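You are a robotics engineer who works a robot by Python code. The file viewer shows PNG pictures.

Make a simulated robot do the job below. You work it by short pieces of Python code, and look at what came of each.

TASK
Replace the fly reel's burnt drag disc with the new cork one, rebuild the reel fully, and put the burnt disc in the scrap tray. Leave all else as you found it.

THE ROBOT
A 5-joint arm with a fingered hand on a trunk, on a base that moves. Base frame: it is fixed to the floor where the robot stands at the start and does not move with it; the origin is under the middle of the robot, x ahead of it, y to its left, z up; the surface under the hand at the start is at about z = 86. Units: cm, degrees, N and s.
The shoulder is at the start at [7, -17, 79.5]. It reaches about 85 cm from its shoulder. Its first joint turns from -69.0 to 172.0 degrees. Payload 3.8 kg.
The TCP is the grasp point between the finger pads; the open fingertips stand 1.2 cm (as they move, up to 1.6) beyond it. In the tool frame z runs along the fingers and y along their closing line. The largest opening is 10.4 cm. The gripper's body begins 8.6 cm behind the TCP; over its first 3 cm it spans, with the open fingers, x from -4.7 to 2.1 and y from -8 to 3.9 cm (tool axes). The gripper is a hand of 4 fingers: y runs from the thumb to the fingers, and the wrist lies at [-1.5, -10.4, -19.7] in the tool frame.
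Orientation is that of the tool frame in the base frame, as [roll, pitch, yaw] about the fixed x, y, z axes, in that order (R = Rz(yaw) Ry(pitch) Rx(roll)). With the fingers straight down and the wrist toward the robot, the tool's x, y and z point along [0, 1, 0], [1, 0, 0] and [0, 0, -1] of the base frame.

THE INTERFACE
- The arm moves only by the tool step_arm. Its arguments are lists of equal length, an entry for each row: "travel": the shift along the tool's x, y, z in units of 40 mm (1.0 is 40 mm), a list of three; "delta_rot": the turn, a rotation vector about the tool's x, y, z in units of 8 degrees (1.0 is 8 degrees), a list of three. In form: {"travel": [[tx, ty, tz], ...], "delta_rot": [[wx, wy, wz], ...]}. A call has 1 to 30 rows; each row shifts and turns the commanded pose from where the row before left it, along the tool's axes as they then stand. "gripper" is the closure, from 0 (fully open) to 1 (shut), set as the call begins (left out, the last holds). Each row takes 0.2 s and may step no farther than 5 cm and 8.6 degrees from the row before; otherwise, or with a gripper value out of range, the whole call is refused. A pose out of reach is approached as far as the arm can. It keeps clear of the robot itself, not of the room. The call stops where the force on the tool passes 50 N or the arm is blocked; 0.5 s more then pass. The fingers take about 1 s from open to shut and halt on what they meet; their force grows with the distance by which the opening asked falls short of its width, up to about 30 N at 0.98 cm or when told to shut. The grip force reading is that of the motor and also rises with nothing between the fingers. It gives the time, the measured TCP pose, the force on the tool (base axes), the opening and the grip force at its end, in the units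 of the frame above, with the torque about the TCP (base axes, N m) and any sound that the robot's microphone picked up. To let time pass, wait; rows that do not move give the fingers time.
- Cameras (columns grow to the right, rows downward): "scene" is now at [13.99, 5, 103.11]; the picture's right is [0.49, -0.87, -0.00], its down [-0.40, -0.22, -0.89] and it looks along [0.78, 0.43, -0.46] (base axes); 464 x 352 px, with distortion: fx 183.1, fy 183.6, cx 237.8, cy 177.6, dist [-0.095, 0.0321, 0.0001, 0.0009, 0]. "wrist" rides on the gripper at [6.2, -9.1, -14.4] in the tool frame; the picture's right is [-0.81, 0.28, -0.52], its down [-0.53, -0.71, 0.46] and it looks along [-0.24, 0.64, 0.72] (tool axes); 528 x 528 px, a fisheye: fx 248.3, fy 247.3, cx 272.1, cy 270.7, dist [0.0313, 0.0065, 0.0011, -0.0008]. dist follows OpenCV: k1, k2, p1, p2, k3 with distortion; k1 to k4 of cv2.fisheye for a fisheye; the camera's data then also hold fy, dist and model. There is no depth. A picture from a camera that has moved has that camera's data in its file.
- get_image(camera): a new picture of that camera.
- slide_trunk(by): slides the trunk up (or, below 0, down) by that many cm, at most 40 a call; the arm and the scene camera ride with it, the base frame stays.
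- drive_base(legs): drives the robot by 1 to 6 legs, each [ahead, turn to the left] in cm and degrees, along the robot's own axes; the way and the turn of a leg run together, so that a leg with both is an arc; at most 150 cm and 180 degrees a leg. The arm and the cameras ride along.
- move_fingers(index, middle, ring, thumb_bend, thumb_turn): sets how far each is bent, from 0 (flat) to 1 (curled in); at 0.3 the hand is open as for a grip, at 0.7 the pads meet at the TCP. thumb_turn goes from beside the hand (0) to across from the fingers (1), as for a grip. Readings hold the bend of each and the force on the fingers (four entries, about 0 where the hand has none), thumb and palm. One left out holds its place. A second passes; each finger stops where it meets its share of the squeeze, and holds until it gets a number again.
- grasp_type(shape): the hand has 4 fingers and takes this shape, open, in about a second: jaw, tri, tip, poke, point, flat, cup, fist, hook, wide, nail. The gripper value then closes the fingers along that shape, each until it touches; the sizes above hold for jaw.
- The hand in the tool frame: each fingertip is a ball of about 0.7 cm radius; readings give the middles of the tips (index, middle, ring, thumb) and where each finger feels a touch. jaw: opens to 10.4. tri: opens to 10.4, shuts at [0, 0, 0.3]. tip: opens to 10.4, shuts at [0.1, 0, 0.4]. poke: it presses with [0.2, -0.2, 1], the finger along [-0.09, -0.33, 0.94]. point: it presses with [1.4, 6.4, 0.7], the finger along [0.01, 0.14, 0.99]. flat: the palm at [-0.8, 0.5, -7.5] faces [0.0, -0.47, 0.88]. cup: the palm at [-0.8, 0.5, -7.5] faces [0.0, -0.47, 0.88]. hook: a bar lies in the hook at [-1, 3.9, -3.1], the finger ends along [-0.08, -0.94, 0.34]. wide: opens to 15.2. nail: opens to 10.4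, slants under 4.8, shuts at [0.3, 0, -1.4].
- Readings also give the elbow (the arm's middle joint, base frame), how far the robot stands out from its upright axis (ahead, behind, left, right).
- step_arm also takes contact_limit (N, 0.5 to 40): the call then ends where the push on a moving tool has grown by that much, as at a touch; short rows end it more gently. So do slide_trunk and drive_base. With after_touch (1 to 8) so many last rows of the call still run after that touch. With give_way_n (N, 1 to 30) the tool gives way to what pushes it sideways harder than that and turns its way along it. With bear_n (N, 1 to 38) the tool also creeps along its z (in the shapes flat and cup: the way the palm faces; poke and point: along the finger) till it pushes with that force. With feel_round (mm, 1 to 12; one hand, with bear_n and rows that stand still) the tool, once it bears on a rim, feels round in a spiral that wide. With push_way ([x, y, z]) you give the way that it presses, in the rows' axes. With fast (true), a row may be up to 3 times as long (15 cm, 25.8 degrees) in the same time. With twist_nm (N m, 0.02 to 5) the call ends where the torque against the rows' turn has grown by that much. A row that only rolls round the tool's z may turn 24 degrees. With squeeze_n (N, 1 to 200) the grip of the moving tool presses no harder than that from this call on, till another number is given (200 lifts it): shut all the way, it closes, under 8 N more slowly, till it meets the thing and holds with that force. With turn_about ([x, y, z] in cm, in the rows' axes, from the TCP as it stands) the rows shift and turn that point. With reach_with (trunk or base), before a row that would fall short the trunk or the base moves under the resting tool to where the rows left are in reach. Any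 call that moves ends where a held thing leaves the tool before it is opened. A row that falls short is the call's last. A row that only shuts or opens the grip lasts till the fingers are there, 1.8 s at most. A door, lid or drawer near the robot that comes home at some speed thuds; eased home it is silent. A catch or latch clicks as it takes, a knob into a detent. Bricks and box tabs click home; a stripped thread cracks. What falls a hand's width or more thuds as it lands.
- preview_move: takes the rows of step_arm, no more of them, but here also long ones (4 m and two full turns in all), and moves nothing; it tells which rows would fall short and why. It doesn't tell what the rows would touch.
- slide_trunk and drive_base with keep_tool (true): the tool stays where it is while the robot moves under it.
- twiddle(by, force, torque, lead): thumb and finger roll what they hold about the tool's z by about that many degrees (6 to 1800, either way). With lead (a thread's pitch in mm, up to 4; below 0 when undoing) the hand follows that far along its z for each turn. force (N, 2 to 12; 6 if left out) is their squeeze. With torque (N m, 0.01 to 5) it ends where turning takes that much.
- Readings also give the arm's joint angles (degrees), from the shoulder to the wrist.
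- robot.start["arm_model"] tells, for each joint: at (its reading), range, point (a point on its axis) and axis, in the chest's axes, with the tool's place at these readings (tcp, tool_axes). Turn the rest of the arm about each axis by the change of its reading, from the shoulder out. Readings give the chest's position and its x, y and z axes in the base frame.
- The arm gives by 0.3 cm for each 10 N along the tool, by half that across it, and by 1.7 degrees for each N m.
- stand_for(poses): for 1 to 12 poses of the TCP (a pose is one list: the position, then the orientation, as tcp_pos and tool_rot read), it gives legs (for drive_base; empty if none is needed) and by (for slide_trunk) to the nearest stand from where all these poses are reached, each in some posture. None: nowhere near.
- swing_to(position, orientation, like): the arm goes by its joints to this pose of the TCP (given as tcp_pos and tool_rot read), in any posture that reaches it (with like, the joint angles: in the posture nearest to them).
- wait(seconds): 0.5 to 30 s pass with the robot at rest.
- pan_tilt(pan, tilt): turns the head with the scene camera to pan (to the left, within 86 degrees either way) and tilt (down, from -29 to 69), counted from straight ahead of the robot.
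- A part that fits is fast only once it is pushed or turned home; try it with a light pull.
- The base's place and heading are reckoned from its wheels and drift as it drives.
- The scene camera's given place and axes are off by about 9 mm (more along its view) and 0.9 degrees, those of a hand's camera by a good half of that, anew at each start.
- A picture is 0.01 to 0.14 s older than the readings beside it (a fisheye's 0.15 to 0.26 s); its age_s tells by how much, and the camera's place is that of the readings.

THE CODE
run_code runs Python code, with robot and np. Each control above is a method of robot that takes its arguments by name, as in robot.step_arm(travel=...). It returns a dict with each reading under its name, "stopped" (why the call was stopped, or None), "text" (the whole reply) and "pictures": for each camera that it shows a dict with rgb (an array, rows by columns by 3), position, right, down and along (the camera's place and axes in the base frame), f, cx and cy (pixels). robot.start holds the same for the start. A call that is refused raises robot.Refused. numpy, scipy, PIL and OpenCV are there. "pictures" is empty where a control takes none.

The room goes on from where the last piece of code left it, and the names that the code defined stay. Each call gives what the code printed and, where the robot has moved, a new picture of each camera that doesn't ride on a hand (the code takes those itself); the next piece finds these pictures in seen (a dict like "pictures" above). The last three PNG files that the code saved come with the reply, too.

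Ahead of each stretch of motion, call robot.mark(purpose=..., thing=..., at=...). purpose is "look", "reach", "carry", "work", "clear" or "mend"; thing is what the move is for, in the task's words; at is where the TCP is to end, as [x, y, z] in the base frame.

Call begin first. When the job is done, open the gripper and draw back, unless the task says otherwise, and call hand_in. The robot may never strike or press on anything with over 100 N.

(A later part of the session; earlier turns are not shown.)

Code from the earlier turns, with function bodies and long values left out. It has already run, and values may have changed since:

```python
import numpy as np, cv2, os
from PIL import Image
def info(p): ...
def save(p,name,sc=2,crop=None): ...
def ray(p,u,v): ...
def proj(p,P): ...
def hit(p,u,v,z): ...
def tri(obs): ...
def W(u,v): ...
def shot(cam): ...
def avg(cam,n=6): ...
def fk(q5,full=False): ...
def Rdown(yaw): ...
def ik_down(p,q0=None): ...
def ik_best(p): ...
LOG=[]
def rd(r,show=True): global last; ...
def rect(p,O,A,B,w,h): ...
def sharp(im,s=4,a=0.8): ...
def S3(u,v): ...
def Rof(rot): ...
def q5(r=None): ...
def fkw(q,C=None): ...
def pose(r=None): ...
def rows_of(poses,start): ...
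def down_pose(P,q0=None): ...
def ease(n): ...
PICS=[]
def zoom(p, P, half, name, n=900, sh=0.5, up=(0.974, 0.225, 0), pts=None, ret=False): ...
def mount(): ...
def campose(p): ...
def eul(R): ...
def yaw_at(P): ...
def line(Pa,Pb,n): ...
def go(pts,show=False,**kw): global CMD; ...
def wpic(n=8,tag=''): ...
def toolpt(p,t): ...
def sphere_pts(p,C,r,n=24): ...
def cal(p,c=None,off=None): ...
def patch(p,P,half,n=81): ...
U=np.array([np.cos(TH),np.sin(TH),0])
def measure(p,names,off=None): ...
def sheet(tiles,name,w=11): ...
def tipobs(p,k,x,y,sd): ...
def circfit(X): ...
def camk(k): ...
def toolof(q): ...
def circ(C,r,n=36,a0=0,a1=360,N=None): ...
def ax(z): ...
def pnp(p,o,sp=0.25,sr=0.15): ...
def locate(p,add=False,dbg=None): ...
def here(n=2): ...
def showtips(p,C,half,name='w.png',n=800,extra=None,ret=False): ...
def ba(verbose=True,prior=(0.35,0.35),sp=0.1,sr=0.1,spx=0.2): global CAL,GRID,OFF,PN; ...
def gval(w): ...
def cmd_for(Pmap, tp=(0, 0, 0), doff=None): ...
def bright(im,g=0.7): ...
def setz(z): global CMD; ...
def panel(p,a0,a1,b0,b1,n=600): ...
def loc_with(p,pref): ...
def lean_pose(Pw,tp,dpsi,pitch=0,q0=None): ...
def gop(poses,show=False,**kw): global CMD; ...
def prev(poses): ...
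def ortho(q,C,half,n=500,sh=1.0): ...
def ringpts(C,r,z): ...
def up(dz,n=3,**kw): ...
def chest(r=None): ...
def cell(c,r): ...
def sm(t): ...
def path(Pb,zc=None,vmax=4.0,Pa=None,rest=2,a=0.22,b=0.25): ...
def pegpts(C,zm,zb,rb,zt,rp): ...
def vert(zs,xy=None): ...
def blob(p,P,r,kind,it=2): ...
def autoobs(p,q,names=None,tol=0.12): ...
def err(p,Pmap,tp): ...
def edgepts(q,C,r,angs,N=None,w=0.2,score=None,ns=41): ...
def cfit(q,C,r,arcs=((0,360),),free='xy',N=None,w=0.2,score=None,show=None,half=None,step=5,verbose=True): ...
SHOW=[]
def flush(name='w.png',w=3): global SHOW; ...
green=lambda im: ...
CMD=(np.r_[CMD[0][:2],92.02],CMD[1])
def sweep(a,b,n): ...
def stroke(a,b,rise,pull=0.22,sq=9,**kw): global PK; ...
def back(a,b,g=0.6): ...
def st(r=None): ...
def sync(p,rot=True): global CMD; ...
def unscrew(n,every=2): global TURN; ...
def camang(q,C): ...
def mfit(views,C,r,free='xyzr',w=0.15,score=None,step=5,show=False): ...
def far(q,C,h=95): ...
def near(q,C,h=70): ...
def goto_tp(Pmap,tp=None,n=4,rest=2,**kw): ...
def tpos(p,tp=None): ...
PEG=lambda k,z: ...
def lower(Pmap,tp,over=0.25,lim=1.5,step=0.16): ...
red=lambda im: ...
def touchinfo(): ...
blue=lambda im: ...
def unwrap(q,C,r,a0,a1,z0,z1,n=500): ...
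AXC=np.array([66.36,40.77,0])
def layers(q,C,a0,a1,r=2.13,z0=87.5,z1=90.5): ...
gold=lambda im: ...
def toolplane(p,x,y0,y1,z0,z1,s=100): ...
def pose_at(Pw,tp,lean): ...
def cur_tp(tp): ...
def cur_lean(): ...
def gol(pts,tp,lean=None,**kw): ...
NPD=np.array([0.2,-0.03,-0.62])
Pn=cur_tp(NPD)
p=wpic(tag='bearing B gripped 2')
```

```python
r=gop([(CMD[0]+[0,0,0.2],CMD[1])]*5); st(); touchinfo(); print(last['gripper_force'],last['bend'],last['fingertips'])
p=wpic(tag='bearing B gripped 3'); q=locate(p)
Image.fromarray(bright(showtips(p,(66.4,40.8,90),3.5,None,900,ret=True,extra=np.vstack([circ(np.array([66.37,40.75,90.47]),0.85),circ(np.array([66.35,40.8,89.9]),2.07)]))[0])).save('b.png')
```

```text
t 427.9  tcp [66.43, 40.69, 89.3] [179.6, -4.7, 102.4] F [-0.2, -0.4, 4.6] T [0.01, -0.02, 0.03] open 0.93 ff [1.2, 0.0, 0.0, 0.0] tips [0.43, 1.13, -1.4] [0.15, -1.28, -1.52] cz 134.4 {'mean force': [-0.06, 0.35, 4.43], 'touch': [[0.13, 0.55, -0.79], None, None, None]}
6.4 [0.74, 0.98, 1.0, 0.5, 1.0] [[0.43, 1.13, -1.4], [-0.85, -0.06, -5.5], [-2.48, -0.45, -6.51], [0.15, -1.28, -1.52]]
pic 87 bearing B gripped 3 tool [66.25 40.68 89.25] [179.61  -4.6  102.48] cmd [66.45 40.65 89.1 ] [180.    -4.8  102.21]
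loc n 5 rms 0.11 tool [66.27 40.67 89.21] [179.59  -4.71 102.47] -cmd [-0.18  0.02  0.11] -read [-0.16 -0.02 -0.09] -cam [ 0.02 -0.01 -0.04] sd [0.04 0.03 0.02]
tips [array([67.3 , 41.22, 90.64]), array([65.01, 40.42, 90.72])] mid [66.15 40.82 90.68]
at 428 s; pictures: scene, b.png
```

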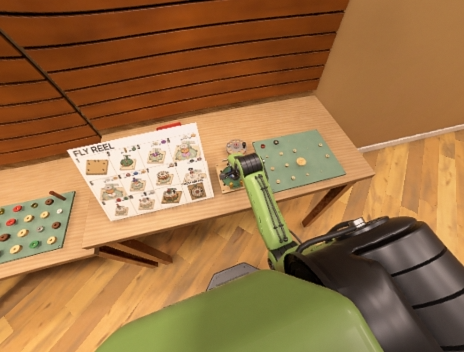

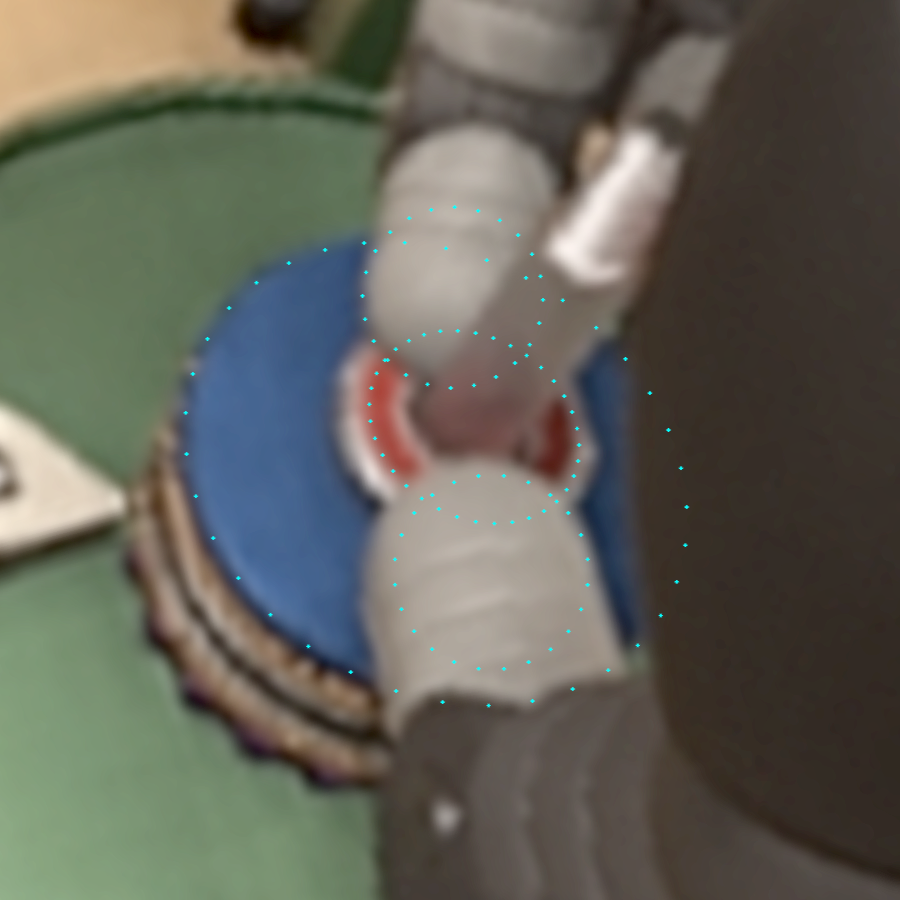

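```python
sync(p); Pn=cur_tp(NPD)
r=gol([Pn+[0.04,0,dz] for dz in (0.15,0.35,0.6,0.85,1.0,1.0,1.0)],NPD,contact_limit=7); st(); touchinfo(); print(last['gripper_force'],last['bend'],last['fingertips'])
p=wpic(tag='bearing B lifting'); q=locate(p)
Image.fromarray(bright(showtips(p,(66.4,40.8,90),3.5,None,900,ret=True,extra=np.vstack([circ(np.array([66.37,40.75,90.47]),0.85),circ(np.array([66.35,40.8,89.9]),2.07)]))[0])).save('b.png')
```

```text
t 429.7  tcp [66.57, 40.59, 90.17] [-179.9, -4.6, 102.2] F [0.4, -0.6, -3.3] T [0.0, -0.01, 0.01] open 0.63 ff [7.2, 0.0, 0.1, 5.3] tips [0.31, 1.01, -1.37] [0.16, -1.25, -1.47] cz 134.43 {'mean force': [0.26, 0.43, -2.69], 'touch': [[0.19, 0.64, -0.75], None, None, [0.16, -0.76, -0.78]]}
touch width 1.40 mid [ 0.18 -0.06 -0.76]
6.9 [0.74, 1.0, 1.0, 0.5, 1.0] [[0.31, 1.01, -1.37], [-0.78, -0.21, -5.91], [-2.49, -0.28, -6.6], [0.16, -1.25, -1.47]]
pic 88 bearing B lifting tool [66.55 40.63 90.23] [-179.89   -4.59  102.22] cmd [66.31 40.67 90.2 ] [180.    -4.8  102.32]
loc n 7 rms 0.08 tool [66.47 40.61 90.12] [-179.91   -4.66  102.27] -cmd [ 0.16 -0.06 -0.09] -read [-0.1   0.02 -0.05] -cam [-0.08 -0.02 -0.11] sd [0.01 0.02 0.01]
tips [array([67.42, 41.02, 91.5 ]), array([65.25, 40.38, 91.59])] mid [66.33 40.7  91.55]
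at 430 s; pictures: scene, b.png
```

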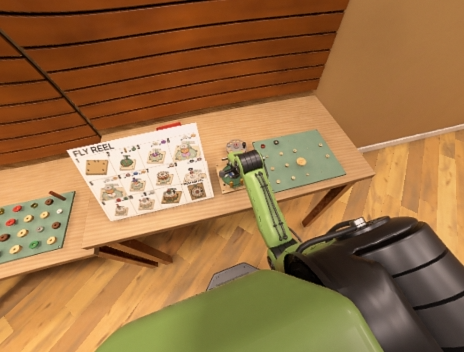

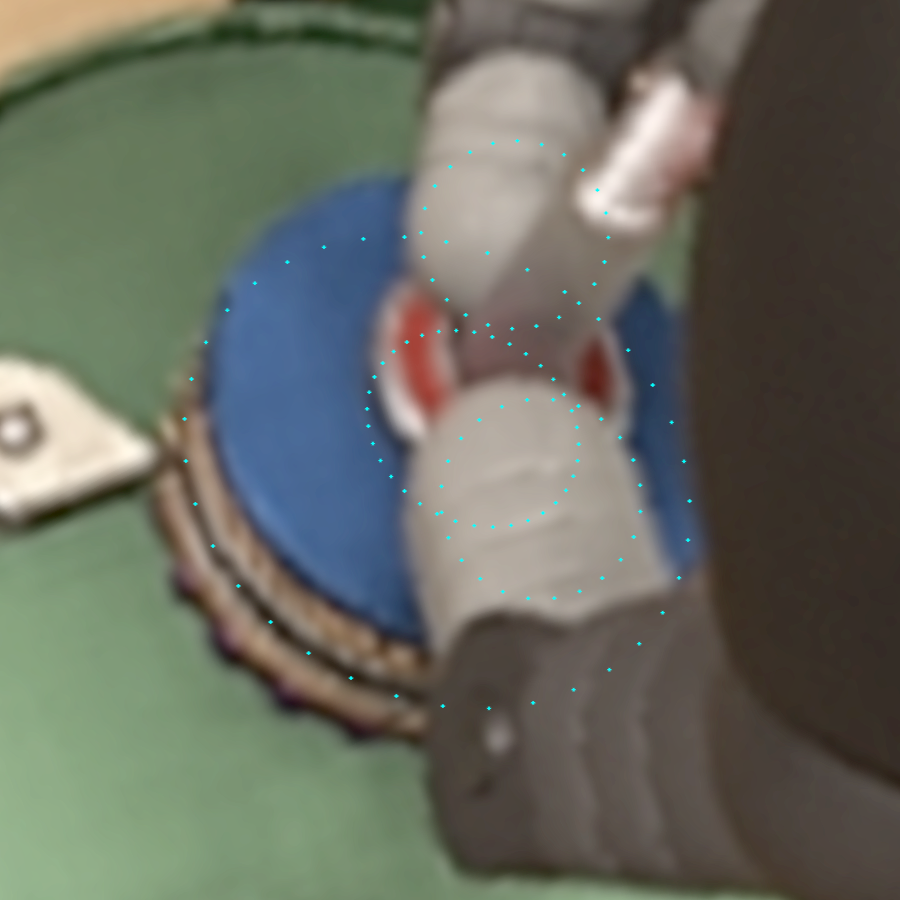

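```python
robot.mark(purpose="mend",thing="reel frame",at=[66.35,40.65,89.25])
Pn=cur_tp(NPD)
r=gol([Pn+[-0.05,0.02,-dz] for dz in (0.15,0.3,0.45,0.6,0.72,0.82,0.9,0.9,0.9)],NPD,contact_limit=6); st(); touchinfo(); print(last['gripper_force'])
p=wpic(tag='frame down'); q=locate(p)
Image.fromarray(bright(showtips(p,(66.4,40.8,90),7,None,1000,ret=True,extra=np.vstack([circ(np.array([66.37,40.75,90.47]),0.85),circ(np.array([66.35,40.8,89.9]),2.07)]))[0])).save('b.png')
```

```text
t 431.6  tcp [66.49, 40.51, 89.39] [179.9, -4.8, 102.5] F [-1.2, -1.3, 3.2] T [0.01, -0.01, 0.0] open 0.67 ff [9.6, 0.1, 0.1, 7.6] tips [0.31, 1.01, -1.37] [0.16, -1.25, -1.47] cz 134.4 {'mean force': [0.1, -0.78, 3.4], 'touch': [[0.21, 0.59, -0.7], None, None, [0.14, -0.77, -0.79]]}
touch width 1.36 mid [ 0.18 -0.09 -0.74]
7.3
pic 89 frame down tool [66.51 40.85 89.51] [179.94  -4.75 102.29] cmd [66.26 40.69 89.3 ] [180.    -4.8  102.39]
loc n 6 rms 0.09 tool [66.45 40.68 89.49] [-179.96   -4.75  102.28] -cmd [ 0.19 -0.01  0.19] -read [-0.04  0.17  0.1 ] -cam [-0.07 -0.17 -0.02] sd [0.03 0.03 0.02]
tips [array([67.39, 41.09, 90.88]), array([65.22, 40.45, 90.97])] mid [66.3  40.77 90.93]
at 432 s; pictures: scene, b.png
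```

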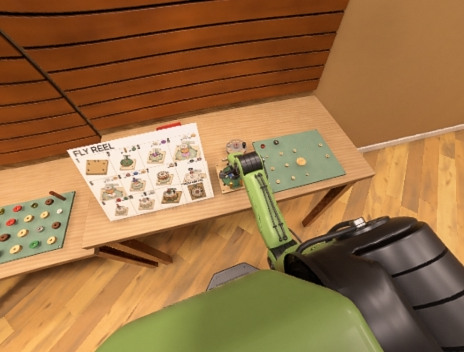

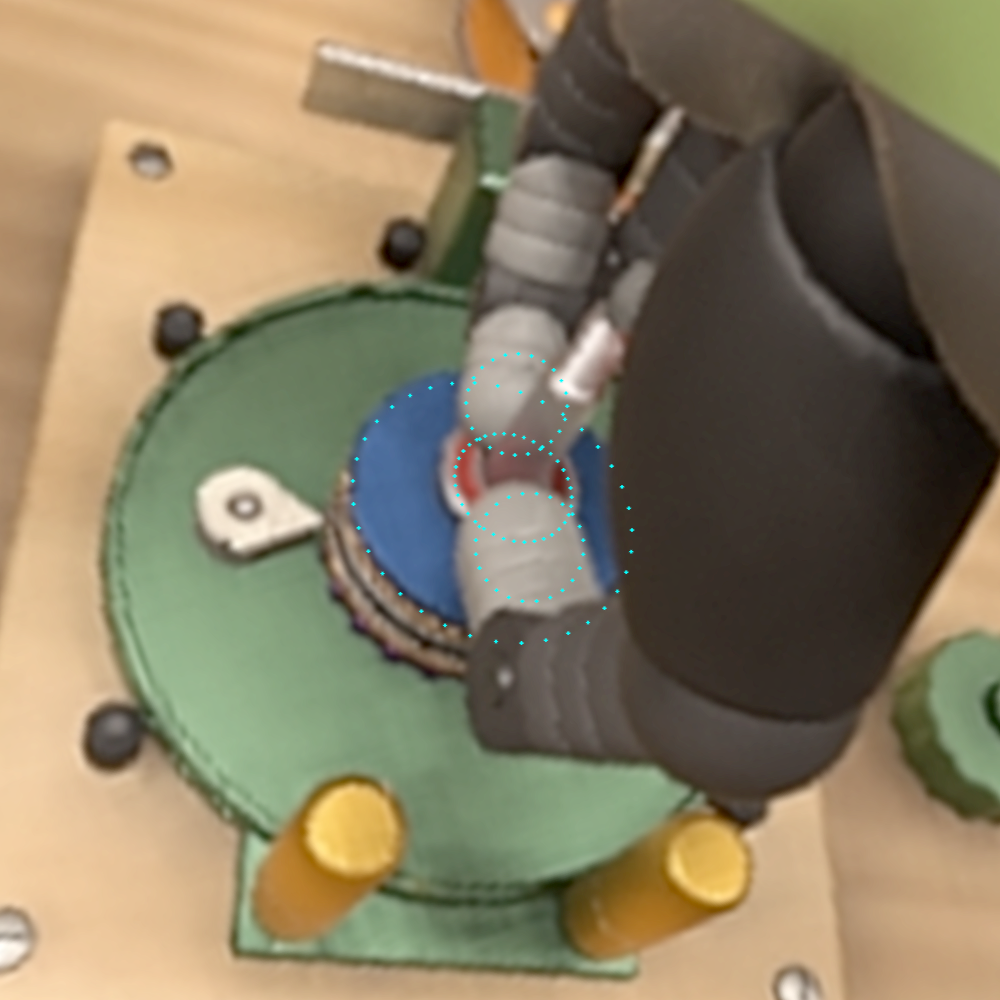

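```python
for k in LOG:
    if k.get('shape')=='nail' and k['opening']<3.5:
        print(k['time'],'op',k['opening'],'gf',k['gripper_force'],'ff',k['finger forces'],'F',k.get('mean force') or k['contact_force'],'z',k['tcp_pos'][2],'tips',k['fingertips'][0][1:],k['fingertips'][3][1:],'touch',k.get('touch'))
```

```text
[-1.79, -1.37] touch [[0.13, 1.04, -0.8], None, None, [0.17, -1.06, -0.85]]
46.6 op 1.44 gf 10.4 ff [7.7, 0.0, 0.1, 0.1, 7.5, 0.1] F [-0.12, -0.23, -3.66] z 94.16 tips [1.47, -1.27] [-1.79, -1.37] touch [[0.13, 1.04, -0.83], None, None, [0.32, -1.12, -0.88]]
47.4 op 1.44 gf 10.0 ff [7.7, 0.1, 0.0, 0.0, 7.5, 0.0] F [0.1, -0.13, -3.83] z 94.39 tips [1.47, -1.27] [-1.79, -1.37] touch [[0.07, 1.01, -0.82], None, None, [0.21, -1.17, -0.79]]
48.5 op 1.44 gf 9.4 ff [7.6, 0.0, 0.0, 0.0, 7.4, 0.0] F [-0.16, 0.31, -3.91] z 94.64 tips [1.47, -1.27] [-1.79, -1.37] touch [[0.11, 1.03, -0.83], None, None, [0.23, -1.05, -0.9]]
50.2 op 1.48 gf 5.8 ff [7.0, 0.0, 0.0, 0.0, 5.6, 0.0] F [0.95, 0.06, 0.4] z 93.95 tips [1.47, -1.27] [-1.61, -1.51] touch [[0.06, 1.04, -0.79], None, None, [0.21, -1.13, -0.85]]
52.8 op 1.48 gf 6.4 ff [7.2, 0.0, 0.1, 0.1, 5.5, 0.1] F [1.71, 0.09, 0.62] z 93.95 tips [1.47, -1.27] [-1.61, -1.51] touch [[0.13, 0.9, -0.81], None, None, [0.2, -1.09, -0.91]]
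54.3 op 1.48 gf 10.1 ff [8.1, 0.1, 0.0, 0.0, 8.7, 0.1] F [-0.83, -1.15, -1.95] z 93.81 tips [1.47, -1.27] [-1.66, -1.5] touch [[0.08, 0.95, -0.83], None, None, [0.47, -1.11, -0.91]]
55.6 op 1.43 gf 10.7 ff [9.4, 0.1, 0.0, 0.1, 9.1, 0.0] F [0.68, -0.99, -0.33] z 93.97 tips [1.47, -1.27] [-1.63, -1.53] touch [[-0.03, 0.98, -0.84], None, None, [0.46, -1.17, -0.83]]
57.7 op 1.42 gf 9.9 ff [9.3, 0.0, 0.1, 0.0, 8.0, 0.1] F [1.19, 1.73, -2.52] z 94.05 tips [1.47, -1.27] [-1.73, -1.38] touch [[-0.08, 1.06, -0.75], None, None, [0.2, -1.16, -0.81]]
58.4 op 1.46 gf 10.2 ff [10.2, 0.1, 0.0, 0.0, 10.9, 0.1] F [-1.4, 0.4, 0.5] z 93.97 tips [1.47, -1.27] [-1.71, -1.39] touch [[0.1, 1.04, -0.74], None, None, [0.33, -1.21, -0.71]]
61.0 op 2.39 gf 0.1 ff [0.0, 0.0, 0.1, 0.0, 0.0, 0.0] F [-0.34, -0.15, 0.34] z 93.68 tips [1.93, -1.33] [-1.99, -1.55] touch None
62.1 op 1.73 gf 9.8 ff [9.0, 0.0, 0.1, 0.1, 6.7, 0.0] F [1.7, -0.39, 1.13] z 93.44 tips [1.65, -1.37] [-1.76, -1.56] touch [[0.11, 1.06, -0.86], None, None, [0.3, -1.12, -1.23]]
72.6 op 2.52 gf 0.0 ff [0.0, 0.1, 0.0, 0.0, 0.1, 0.0] F [-0.19, -0.26, -0.11] z 93.54 tips [1.93, -1.4] [-1.98, -1.55] touch None
74.3 op 1.64 gf 9.5 ff [10.6, 0.0, 0.0, 0.1, 9.5, 0.0] F [0.65, 0.02, 0.98] z 93.54 tips [1.56, -1.32] [-1.61, -1.53] touch [[0.17, 1.11, -0.83], None, None, [0.11, -1.11, -1.03]]
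84.3 op 1.49 gf 3.9 ff [3.0, 0.1, 0.0, 0.1, 3.1, 0.1] F [-0.8, -0.4, -0.4] z 95.0 tips [1.48, -1.26] [-1.6, -1.48] touch [[0.35, 1.03, -0.76], None, None, [0.01, -1.06, -0.77]]
85.7 op 1.56 gf 3.6 ff [3.4, 0.1, 0.1, 0.0, 3.6, 0.1] F [0.3, -0.28, -0.05] z 97.18 tips [1.49, -1.38] [-1.6, -1.48] touch [[0.42, 1.05, -0.78], None, None, [0.0, -1.15, -0.81]]
88.5 op 1.48 gf 3.2 ff [3.0, 0.0, 0.0, 0.0, 3.0, 0.0] F [0.05, -0.12, -0.07] z 89.25 tips [1.49, -1.33] [-1.6, -1.48] touch [[0.12, 0.98, -0.79], None, None, [-0.07, -0.94, -0.73]]
90.5 op 1.48 gf 3.8 ff [4.5, 0.1, 0.0, 0.0, 3.2, 0.0] F [0.8, -1.2, 0.2] z 86.89 tips [1.49, -1.33] [-1.66, -1.57] touch [[0.11, 1.06, -0.98], None, None, [0.27, -0.96, -0.92]]
91.8 op 2.57 gf 0.1 ff [0.1, 0.1, 0.1, 0.1, 0.0, 0.0] F [0.03, -0.07, 0.39] z 86.85 tips [2.15, -1.37] [-2.14, -1.48] touch None
94.6 op 3.48 gf 0.0 ff [0.0, 0.1, 0.1, 0.0, 0.0, 0.0] F [-0.1, 0.23, 0.19] z 94.72 tips [2.55, -1.4] [-2.46, -1.54] touch None
97.8 op 2.9 gf 9.8 ff [7.2, 0.1, 0.1, 0.0, 8.1, 0.0] F [0.82, -0.51, 0.64] z 92.16 tips [2.12, -1.38] [-2.34, -1.49] touch [[0.08, 1.74, -1.43], None, None, [0.27, -1.86, -1.49]]
98.9 op 2.79 gf 11.7 ff [10.4, 0.0, 0.0, 0.0, 10.6, 0.2] F [0.04, -1.27, -2.37] z 92.37 tips [2.03, -1.43] [-2.34, -1.49] touch [[0.15, 1.61, -1.4], None, None, [0.28, -1.8, -1.52]]
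131.1 op 2.58 gf 30.4 ff [27.5, 0.0, 0.1, 0.1, 28.4, 0.0] F [0.54, -0.48, 2.22] z 91.96 tips [1.98, -1.31] [-2.15, -1.5] touch [[0.64, 1.61, -1.36], None, None, [0.44, -1.71, -1.34]]
145.3 op 3.45 gf 0.1 ff [0.1, 0.1, 0.0, 0.0, 0.0, 0.1] F [0.0, 0.1, 0.4] z 92.14 tips [2.42, -1.44] [-2.62, -1.5] touch None
146.6 op 2.71 gf 29.5 ff [28.0, 0.0, 0.1, 0.0, 24.7, 0.0] F [0.39, -0.51, 0.58] z 92.15 tips [1.93, -1.39] [-2.18, -1.56] touch [[0.28, 1.57, -1.42], None, None, [0.2, -1.64, -1.1]]
148.4 op 2.54 gf 30.1 ff [29.3, 0.1, 0.0, 0.1, 27.7, 0.0] F [0.69, -2.83, 0.88] z 92.11 tips [1.93, -1.39] [-2.06, -1.52] touch [[0.18, 1.56, -1.43], None, None, [0.35, -1.66, -1.51]]
149.5 op 2.54 gf 30.0 ff [32.6, 0.1, 0.0, 0.1, 27.6, 0.0] F [0.85, -1.67, -0.23] z 92.15 tips [1.93, -1.39] [-2.1, -1.52] touch [[0.14, 1.62, -1.33], None, None, [0.24, -1.68, -1.51]]
150.4 op 2.51 gf 29.5 ff [32.0, 0.0, 0.0, 0.1, 27.5, 0.0] F [-0.52, 0.88, -2.66] z 92.44 tips [1.93, -1.39] [-2.13, -1.5] touch [[0.14, 1.54, -1.26], None, None, [0.24, -1.72, -1.48]]
151.9 op 2.58 gf 12.3 ff [18.3, 0.1, 0.0, 0.0, 15.1, 0.0] F [0.5, -1.0, -0.4] z 92.49 tips [2.04, -1.31] [-2.19, -1.51] touch [[0.16, 1.58, -1.19], None, None, [0.08, -1.54, -1.45]]
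378.1 op 2.0 gf 5.2 ff [5.1, 0.0, 0.0, 0.0, 4.5, 0.0] F [0.44, 0.47, 0.61] z 91.93 tips [1.63, -1.35] [-1.92, -1.48] touch [[0.0, 1.22, -0.7], None, None, [-0.08, -1.34, -0.77]]
380.2 op 1.98 gf 4.8 ff [5.4, 0.0, 0.1, 0.1, 5.5, 0.1] F [0.12, 0.27, 0.26] z 95.31 tips [1.63, -1.35] [-1.92, -1.48] touch [[0.02, 1.22, -0.8], None, None, [-0.12, -1.28, -0.79]]
384.0 op 1.91 gf 5.2 ff [5.9, 0.2, 0.0, 0.1, 5.9, 0.1] F [0.21, 0.06, -0.34] z 88.13 tips [1.71, -1.34] [-1.87, -1.54] touch [[-0.26, 1.24, -0.75], None, None, [-0.25, -1.29, -0.6]]
385.8 op 1.9 gf 4.9 ff [6.1, 0.0, 0.1, 0.0, 6.7, 0.1] F [-0.6, 0.6, -0.1] z 87.39 tips [1.71, -1.34] [-1.87, -1.54] touch [[-0.1, 1.11, -0.82], None, None, [-0.13, -1.28, -0.93]]
387.1 op 1.9 gf 4.4 ff [6.1, 0.0, 0.0, 0.1, 6.1, 0.0] F [-0.6, 0.7, -0.1] z 87.23 tips [1.71, -1.34] [-1.87, -1.54] touch [[-0.05, 1.21, -0.84], None, None, [-0.06, -1.24, -0.78]]
388.0 op 3.06 gf 0.1 ff [0.1, 0.0, 0.0, 0.1, 0.0, 0.0] F [-1.5, 0.5, -0.7] z 87.42 tips [2.26, -1.3] [-2.41, -1.36] touch None
395.8 op 0.52 gf 6.8 ff [6.8, 0.0, 0.0, 0.0, 3.2, 0.0] F [1.34, 0.17, 1.05] z 91.84 tips [0.69, -1.5] [-1.12, -1.59] touch [[-0.01, 0.18, -0.84], None, None, [0.11, -0.58, -1.06]]
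400.6 op 2.05 gf 9.9 ff [5.6, 0.4, 0.0, 0.0, 4.5, 0.0] F [0.3, -0.35, -0.07] z 90.71 tips [1.71, -1.42] [-1.86, -1.49] touch [[0.15, 1.25, -1.19], [-0.18, 0.0, -3.22], None, [0.09, -1.09, -1.22]]
403.5 op 1.78 gf 7.9 ff [5.5, 0.0, 0.0, 0.0, 5.8, 0.0] F [-0.25, -0.01, -1.17] z 91.79 tips [1.54, -1.32] [-1.84, -1.5] touch [[0.05, 1.22, -0.84], None, None, [0.01, -1.35, -0.77]]
405.5 op 1.73 gf 6.5 ff [8.4, 0.0, 0.1, 0.0, 9.5, 0.1] F [-0.31, 0.42, -1.4] z 92.38 tips [1.54, -1.32] [-1.8, -1.52] touch [[0.08, 1.2, -0.88], None, None, [-0.14, -1.28, -0.73]]
408.9 op 1.74 gf 16.2 ff [13.8, 0.1, 0.1, 0.2, 14.1, 0.0] F [0.04, 0.44, -0.94] z 98.45 tips [1.54, -1.32] [-1.8, -1.52] touch [[-0.1, 1.15, -0.86], None, None, [-0.15, -1.24, -0.68]]
412.1 op 1.74 gf 15.6 ff [13.5, 0.0, 0.0, 0.0, 13.9, 0.0] F [0.7, -0.4, -1.1] z 89.54 tips [1.54, -1.32] [-1.8, -1.52] touch [[-0.15, 1.19, -0.8], None, None, [-0.12, -1.19, -0.7]]
414.1 op 1.78 gf 16.0 ff [14.6, 0.1, 0.0, 0.1, 14.7, 0.1] F [0.7, -1.2, 0.4] z 88.37 tips [1.71, -1.29] [-1.8, -1.52] touch [[-0.05, 1.25, -0.81], None, None, [-0.14, -1.22, -0.77]]
425.1 op 2.11 gf 6.7 ff [0.9, 0.1, 0.0, 0.0, 0.1, 0.0] F [-0.24, -0.28, 2.31] z 89.08 tips [1.42, -1.58] [-1.65, -1.72] touch [[-0.05, 0.98, -1.12], None, None, None]
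426.4 op 1.04 gf 0.1 ff [0.0, 0.1, 0.0, 0.0, 0.0, 0.0] F [0.46, 0.06, 5.32] z 89.33 tips [1.14, -1.24] [-1.4, -1.45] touch None
427.9 op 0.93 gf 6.4 ff [1.2, 0.0, 0.0, 0.0, 0.0, 0.1] F [-0.06, 0.35, 4.43] z 89.3 tips [1.13, -1.4] [-1.28, -1.52] touch [[0.13, 0.55, -0.79], None, None, None]
429.7 op 0.63 gf 6.9 ff [7.2, 0.0, 0.1, 0.1, 5.3, 0.1] F [0.26, 0.43, -2.69] z 90.17 tips [1.01, -1.37] [-1.25, -1.47] touch [[0.19, 0.64, -0.75], None, None, [0.16, -0.76, -0.78]]
431.6 op 0.67 gf 7.3 ff [9.6, 0.1, 0.1, 0.1, 7.6, 0.1] F [0.1, -0.78, 3.4] z 89.39 tips [1.01, -1.37] [-1.25, -1.47] touch [[0.21, 0.59, -0.7], None, None, [0.14, -0.77, -0.79]]
at 432 s; pictures: none, as the robot has not moved
```

```python
for k in LOG:
    if k.get('shape')=='tip' and k['opening']<3.5 and 150<k['time']<262:
        print(k['time'],'op',k['opening'],'gf',k['gripper_force'],'ff',k['finger forces'],'F',k.get('mean force') or k['contact_force'],'tips',k['fingertips'][0][1:],k['fingertips'][3][1:],'touch',k.get('touch'))
for i in (83,84,85,87,88,89):
    SHOW.append(bright(zoom(PICS[i]['q'],(66.4,40.8,90.4),2.2,None,600,ret=True)[0]))
flush()
```

```text
163.9 op 2.9 gf 9.4 ff [6.3, 0.0, 0.0, 0.0, 7.3, 0.0] F [-0.44, -0.62, -1.98] tips [2.12, 0.48] [-2.2, 0.35] touch [[0.01, 1.67, 0.37], None, None, [-0.02, -1.73, 0.26]]
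171.0 op 2.9 gf 9.0 ff [6.8, 0.0, 0.1, 0.0, 8.7, 0.0] F [-0.7, -2.1, -0.1] tips [2.07, 0.43] [-2.23, 0.2] touch [[0.07, 1.63, 0.32], None, None, [-0.14, -1.69, 0.44]]
179.5 op 2.79 gf 8.5 ff [7.6, 0.0, 0.1, 0.1, 9.0, 0.0] F [-0.56, -1.58, -1.84] tips [2.15, 0.42] [-2.22, 0.39] touch [[0.0, 1.68, 0.45], None, None, [0.07, -1.68, 0.23]]
186.6 op 2.99 gf 9.0 ff [8.0, 0.0, 0.1, 0.0, 8.6, 0.0] F [2.0, -4.6, 0.8] tips [2.03, 0.41] [-2.31, 0.22] touch [[0.09, 1.58, 0.32], None, None, [-0.06, -1.94, 0.22]]
194.7 op 2.83 gf 8.7 ff [8.9, 0.1, 0.0, 0.0, 7.8, 0.0] F [2.7, 0.4, 1.2] tips [1.99, 0.41] [-2.32, 0.21] touch [[0.03, 1.59, 0.4], None, None, [-0.04, -1.65, 0.27]]
203.1 op 2.85 gf 9.2 ff [7.5, 0.0, 0.1, 0.0, 8.0, 0.1] F [-0.28, -0.22, -3.31] tips [2.02, 0.36] [-2.17, 0.27] touch [[-0.11, 1.56, 0.34], None, None, [0.05, -1.71, 0.41]]
210.3 op 3.16 gf 4.3 ff [2.9, 0.1, 0.1, 0.0, 4.1, 0.0] F [-0.6, -1.6, 0.5] tips [2.11, 0.41] [-2.41, 0.27] touch [[0.14, 1.59, 0.3], None, None, [0.01, -1.86, 0.45]]
218.2 op 2.39 gf 8.5 ff [7.8, 0.0, 0.0, 0.1, 9.1, 0.1] F [-0.6, -2.1, 0.3] tips [2.08, 0.37] [-2.15, 0.36] touch [[-0.1, 1.61, 0.44], None, None, [0.06, -1.65, 0.29]]
227.1 op 2.98 gf 9.2 ff [5.4, 0.0, 0.0, 0.0, 5.5, 0.1] F [0.44, -0.05, -2.41] tips [2.06, 0.39] [-2.27, 0.27] touch [[0.09, 1.68, 0.32], None, None, [-0.1, -1.73, 0.43]]
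234.6 op 2.98 gf 9.1 ff [6.3, 0.0, 0.0, 0.0, 8.5, 0.0] F [0.1, -1.7, -0.4] tips [1.98, 0.39] [-2.29, 0.25] touch [[0.07, 1.51, 0.45], None, None, [0.07, -1.74, 0.2]]
242.5 op 2.92 gf 8.6 ff [5.8, 0.0, 0.0, 0.0, 8.6, 0.0] F [-0.8, -3.4, 0.4] tips [2.05, 0.34] [-2.19, 0.3] touch [[0.15, 1.61, 0.34], None, None, [-0.07, -1.79, 0.27]]
251.0 op 2.88 gf 9.0 ff [7.1, 0.0, 0.0, 0.0, 8.5, 0.0] F [-0.4, -1.37, -1.86] tips [2.08, 0.4] [-2.26, 0.27] touch [[0.16, 1.62, 0.27], None, None, [-0.14, -1.7, 0.3]]
258.5 op 2.94 gf 8.6 ff [6.8, 0.1, 0.0, 0.0, 8.5, 0.0] F [0.0, -2.3, 0.6] tips [2.16, 0.41] [-2.17, 0.29] touch [[-0.08, 1.64, 0.41], None, None, [0.04, -1.56, 0.32]]
at 432 s; pictures: w.png
```

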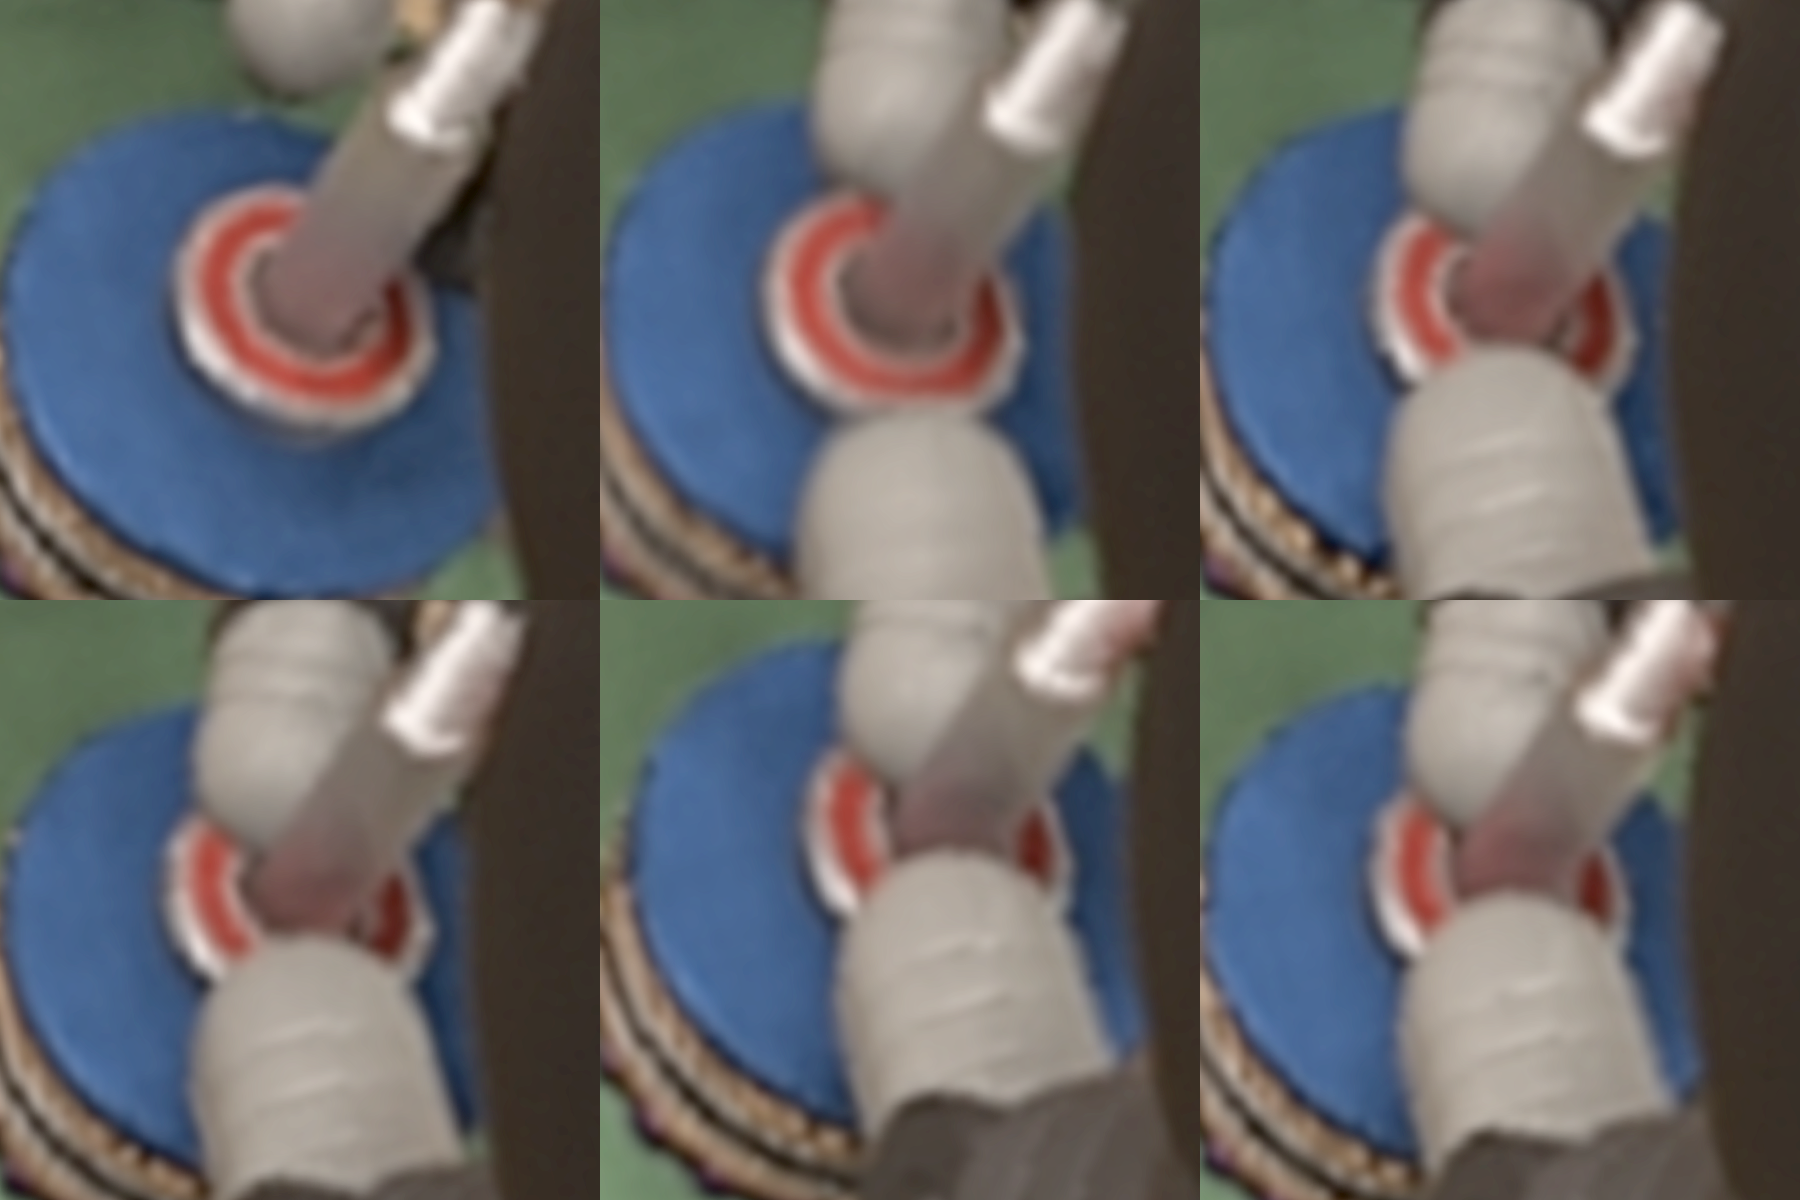

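```python
Pn=cur_tp(NPD)
robot.mark(purpose="clear",thing="drag stack",at=[66.4,40.6,93.3])
r=gol([Pn+[0,0,0.1],Pn+[0,0,0.2],Pn+[0,0,0.25],Pn+[0,0,0.3]],NPD,gripper=0.62); st()
pa=wpic(tag='opened'); locate(pa)
r=gol([Pn+[0,0,dz] for dz in (0.8,1.8,2.9,3.7,4.0,4.0,4.0)],NPD,contact_limit=4); st()
p=wpic(tag='risen'); q=locate(p)
Cp,rp,_=cfit(q,AXC+[0,0,89.9],2.07,arcs=((25,85),(290,345)),free='xy',w=0.25,score=blue)
Cb2=cfit(q,AXC+[0,0,90.47],0.85,arcs=((40,260),),free='xy',w=0.2,score=red)
for i in (80,len(PICS)-1):
    SHOW.append(bright(zoom(PICS[i]['q'],(66.4,40.8,89.4),7.5,None,900,ret=True)[0]))
flush()
```

```text
t 433.0  tcp [66.37, 40.7, 89.58] [-179.9, -4.8, 102.3] F [0.0, -0.5, 0.2] T [-0.04, 0.0, 0.01] open 4.05 ff [0.0, 0.0, 0.0, 0.0] tips [0.12, 2.72, -1.42] [0.15, -2.81, -1.55] cz 134.4 {}
pic 90 opened tool [66.26 40.64 89.42] [-179.8    -4.57  102.31] cmd [66.26 40.69 89.6 ] [180.    -4.8  102.39]
loc n 5 rms 0.10 tool [66.39 40.72 89.39] [-179.84   -4.7   102.32] -cmd [ 0.13  0.03 -0.22] -read [ 0.02  0.02 -0.19] -cam [ 0.13  0.08 -0.04] sd [0.04 0.03 0.02]
t 435.3  tcp [66.35, 40.88, 93.32] [-179.9, -4.8, 102.3] F [0.5, -0.3, 0.3] T [-0.01, 0.01, 0.01] open 4.05 ff [0.0, 0.0, 0.0, 0.0] tips [0.09, 2.71, -1.38] [0.15, -2.81, -1.55] cz 134.4 {'mean force': [0.2, 0.05, 0.16]}
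pic 91 risen tool [66.51 40.85 93.24] [-179.93   -4.75  102.29] cmd [66.26 40.69 93.3 ] [180.    -4.8  102.35]
loc n 9 rms 0.07 tool [66.43 40.75 93.22] [-179.92   -4.76  102.34] -cmd [ 0.17  0.06 -0.09] -read [ 0.08 -0.13 -0.1 ] -cam [-0.08 -0.1  -0.02] sd [0.02 0.02 0.01]
circle [66.45 40.81 89.9 ] r 2.070 tilt [0. 0.] inl 18/23 rms 0.020
circle [66.47 40.87 90.47] r 0.850 tilt [0. 0.] inl 38/44 rms 0.028
at 435 s; pictures: scene, w.png
```

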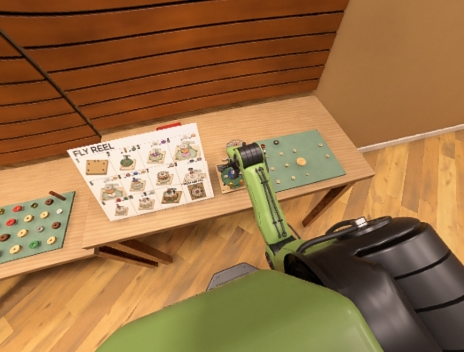

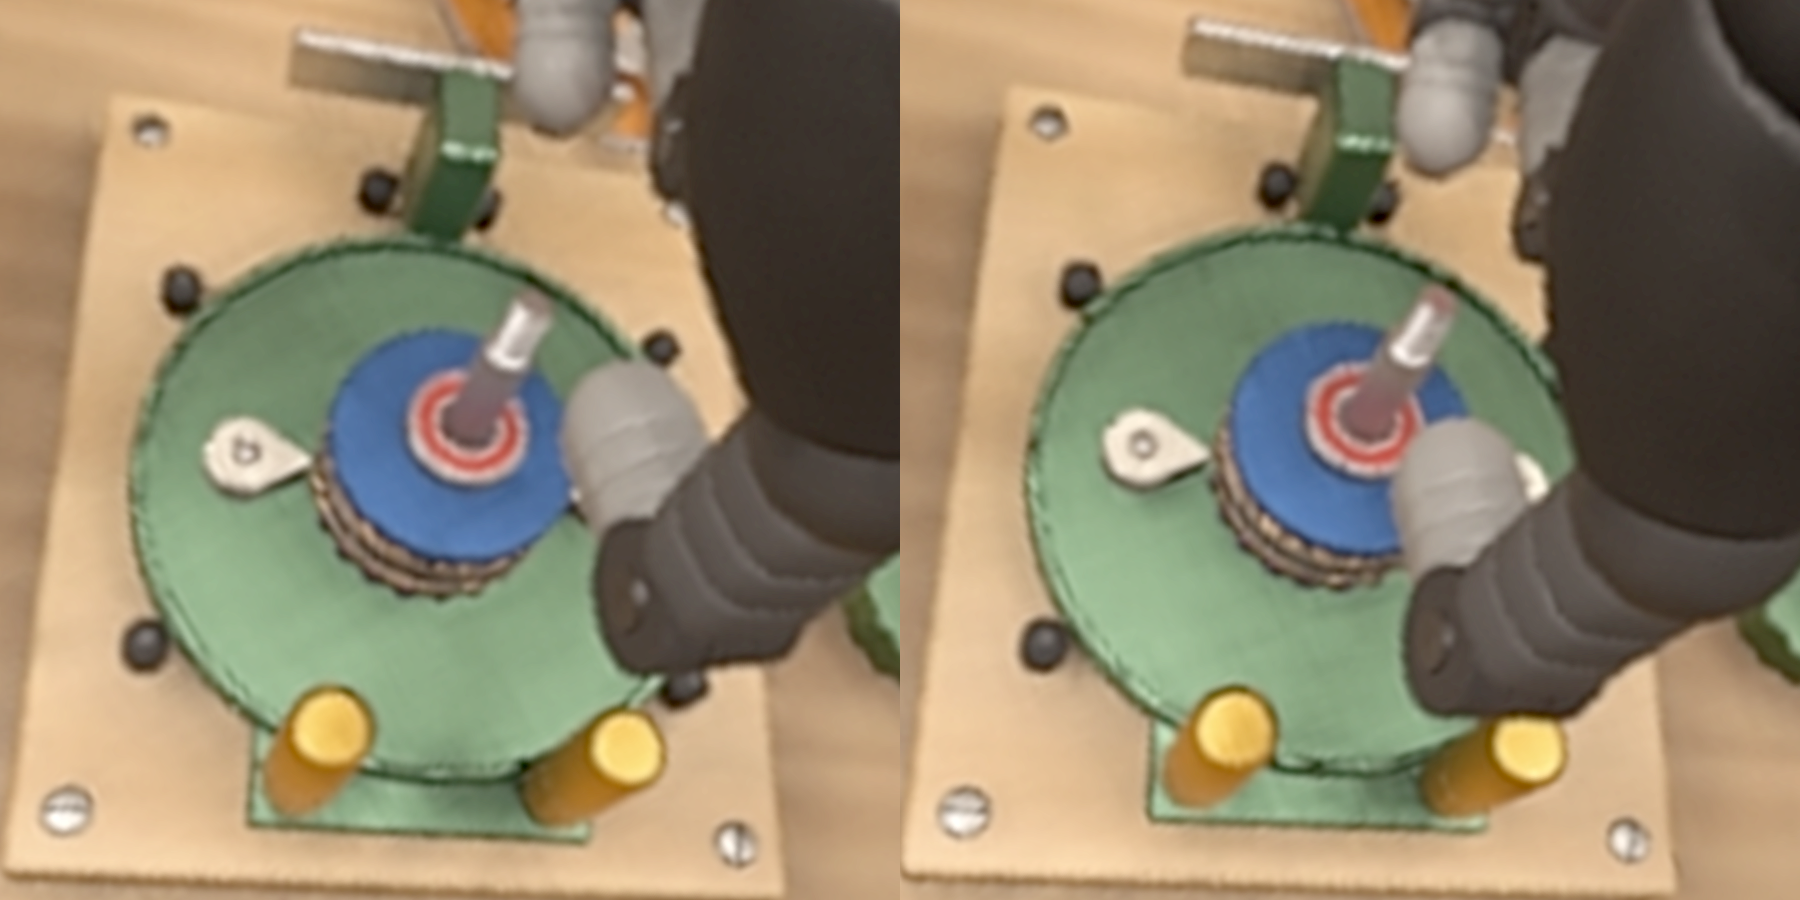

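```python
sync(p); AXC=np.array([66.46,40.84,0])
TP=np.array([0.08,-0.07,0.345])
r=rd(robot.grasp_type(shape='tip'),False); st()
robot.mark(purpose="reach",thing="pressure plate with top cork and steel discs",at=[66.5,40.75,89.8])
Pn=cur_tp(TP); print(Pn)
r=gol([np.r_[AXC[:2],z] for z in (Pn[2],Pn[2],92.6,92.1,91.5,91.0,90.7,90.6,90.6,90.6)],TP,gripper=0.535,contact_limit=3); st(); print(last['fingertips'])
p=wpic(tag='tip above'); q=locate(p); print(tpos(p,TP))
Image.fromarray(bright(showtips(p,(66.4,40.8,90),5.5,None,900,ret=True)[0])).save('b.png')
Image.fromarray(toolplane(p,0.05,-8,8,-7,3,60)).save('a.png')
```

```text
t 436.2  tcp [66.35, 40.88, 93.3] [-179.9, -4.8, 102.3] F [-0.7, -0.3, 0.3] T [0.03, 0.03, -0.01] open 9.48 ff [0.0, 0.1, 0.1, 0.0] tips [-0.08, 5.74, 0.26] [0.19, -5.88, 0.2] cz 134.4 {}
[66.34 40.84 92.88]
t 438.8  tcp [66.61, 40.76, 90.78] [-179.9, -4.8, 102.3] F [0.4, -0.5, 0.8] T [0.0, 0.01, 0.0] open 4.76 ff [0.1, 0.1, 0.0, 0.0] tips [-0.02, 3.01, 0.35] [-0.01, -3.23, 0.31] cz 134.4 {'mean force': [0.33, 0.19, -0.09]}
[[-0.02, 3.01, 0.35], [-0.94, -0.38, -4.69], [-2.51, -0.71, -5.46], [-0.01, -3.23, 0.31]]
pic 92 tip above tool [66.5  40.71 90.98] [-179.92   -4.7   102.32] cmd [66.55 40.75 90.94] [180.   -4.8 102.3]
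loc n 8 rms 0.09 tool [66.49 40.72 90.92] [-179.88   -4.74  102.33] -cmd [-0.06 -0.03 -0.02] -read [-0.12 -0.04  0.14] -cam [-0.02  0.   -0.06] sd [0.01 0.02 0.01]
[66.39 40.81 90.58]
tips [array([69.42, 41.37, 90.56]), array([63.33, 40.04, 90.62])] mid [66.38 40.7  90.59]
at 439 s; pictures: scene, b.png, a.png
```

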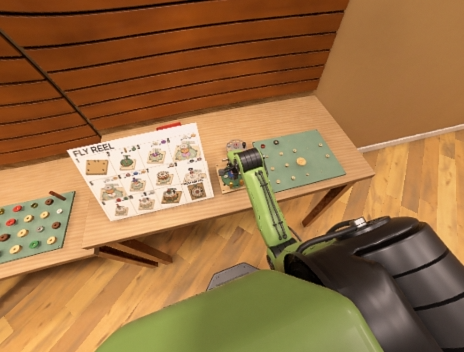

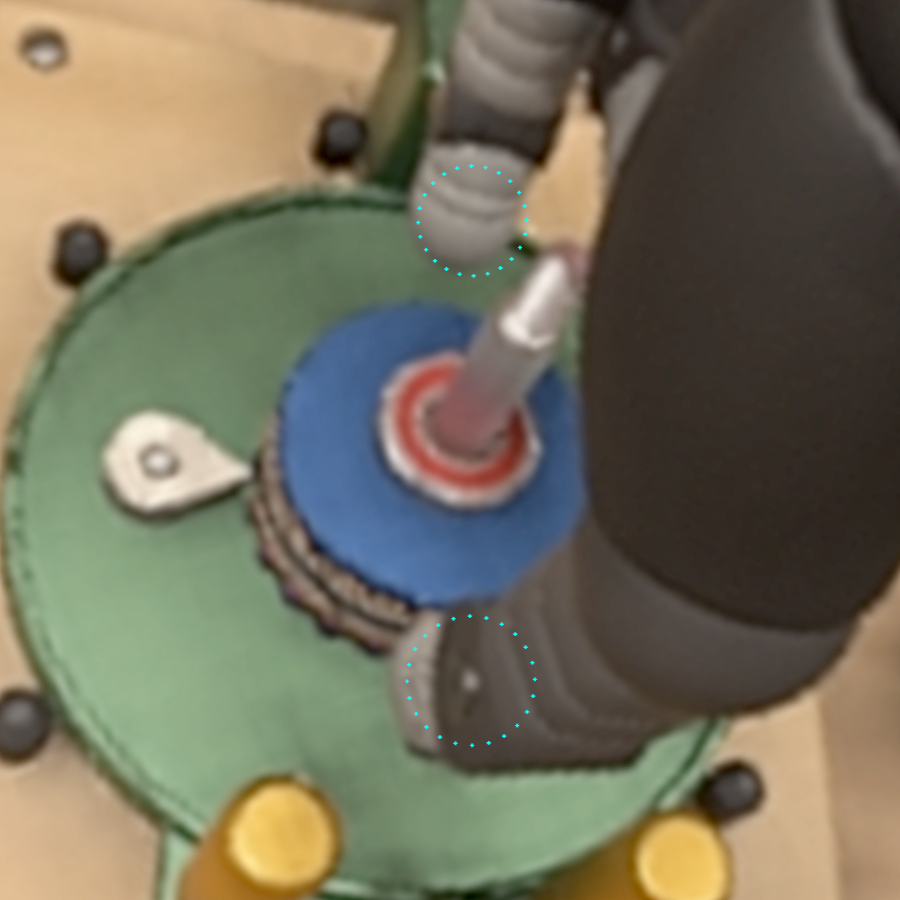

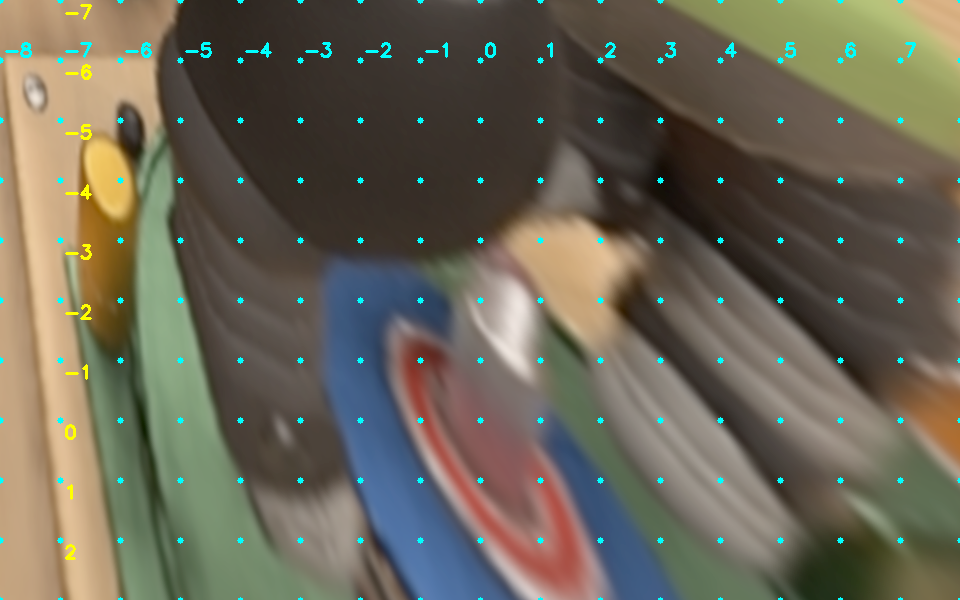

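```python
TP=np.array([0.04,-0.08,0.345])
Cp,rp,_=cfit(q,AXC+[0,0,89.9],2.07,arcs=((25,85),(290,345)),free='xy',w=0.25,score=blue)
Cb2=cfit(q,AXC+[0,0,90.47],0.85,arcs=((40,260),),free='xy',w=0.2,score=red)[0]
AXC=np.r_[(Cp+Cb2)[:2]/2,0]; print(AXC)
sync(p); H=89.47
r=gol([np.r_[AXC[:2],z] for z in (90.45,90.15,89.85,89.6,H,H,H)],TP,contact_limit=3); st()
p=wpic(tag='tip at'); q=locate(p); print(tpos(p,TP))
Image.fromarray(bright(showtips(p,(66.4,40.8,90),4.5,None,900,ret=True)[0])).save('b.png')
```

```text
circle [66.44 40.86 89.9 ] r 2.070 tilt [0. 0.] inl 15/23 rms 0.018
circle [66.47 40.83 90.47] r 0.850 tilt [0. 0.] inl 43/44 rms 0.025
[66.45 40.84  0.  ]
t 440.5  tcp [66.54, 40.77, 89.88] [-179.9, -4.8, 102.3] F [-0.7, 0.2, 0.3] T [-0.01, -0.01, -0.02] open 4.76 ff [0.1, 0.0, 0.1, 0.1] tips [-0.02, 3.01, 0.35] [-0.01, -3.23, 0.31] cz 134.4 {'mean force': [-0.49, -0.24, -0.35]}
pic 93 tip at tool [66.5  40.79 89.88] [-179.9    -4.6   102.26] cmd [66.55 40.79 89.81] [180.   -4.8 102.4]
loc n 7 rms 0.11 tool [66.55 40.75 89.87] [-179.88   -4.74  102.33] -cmd [-0.   -0.05  0.06] -read [ 0.01 -0.02 -0.01] -cam [ 0.05 -0.05 -0.01] sd [0.01 0.02 0.01]
[66.45 40.8  89.53]
tips [array([69.48, 41.4 , 89.52]), array([63.39, 40.07, 89.57])] mid [66.44 40.73 89.54]
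at 440 s; pictures: scene, b.png
```

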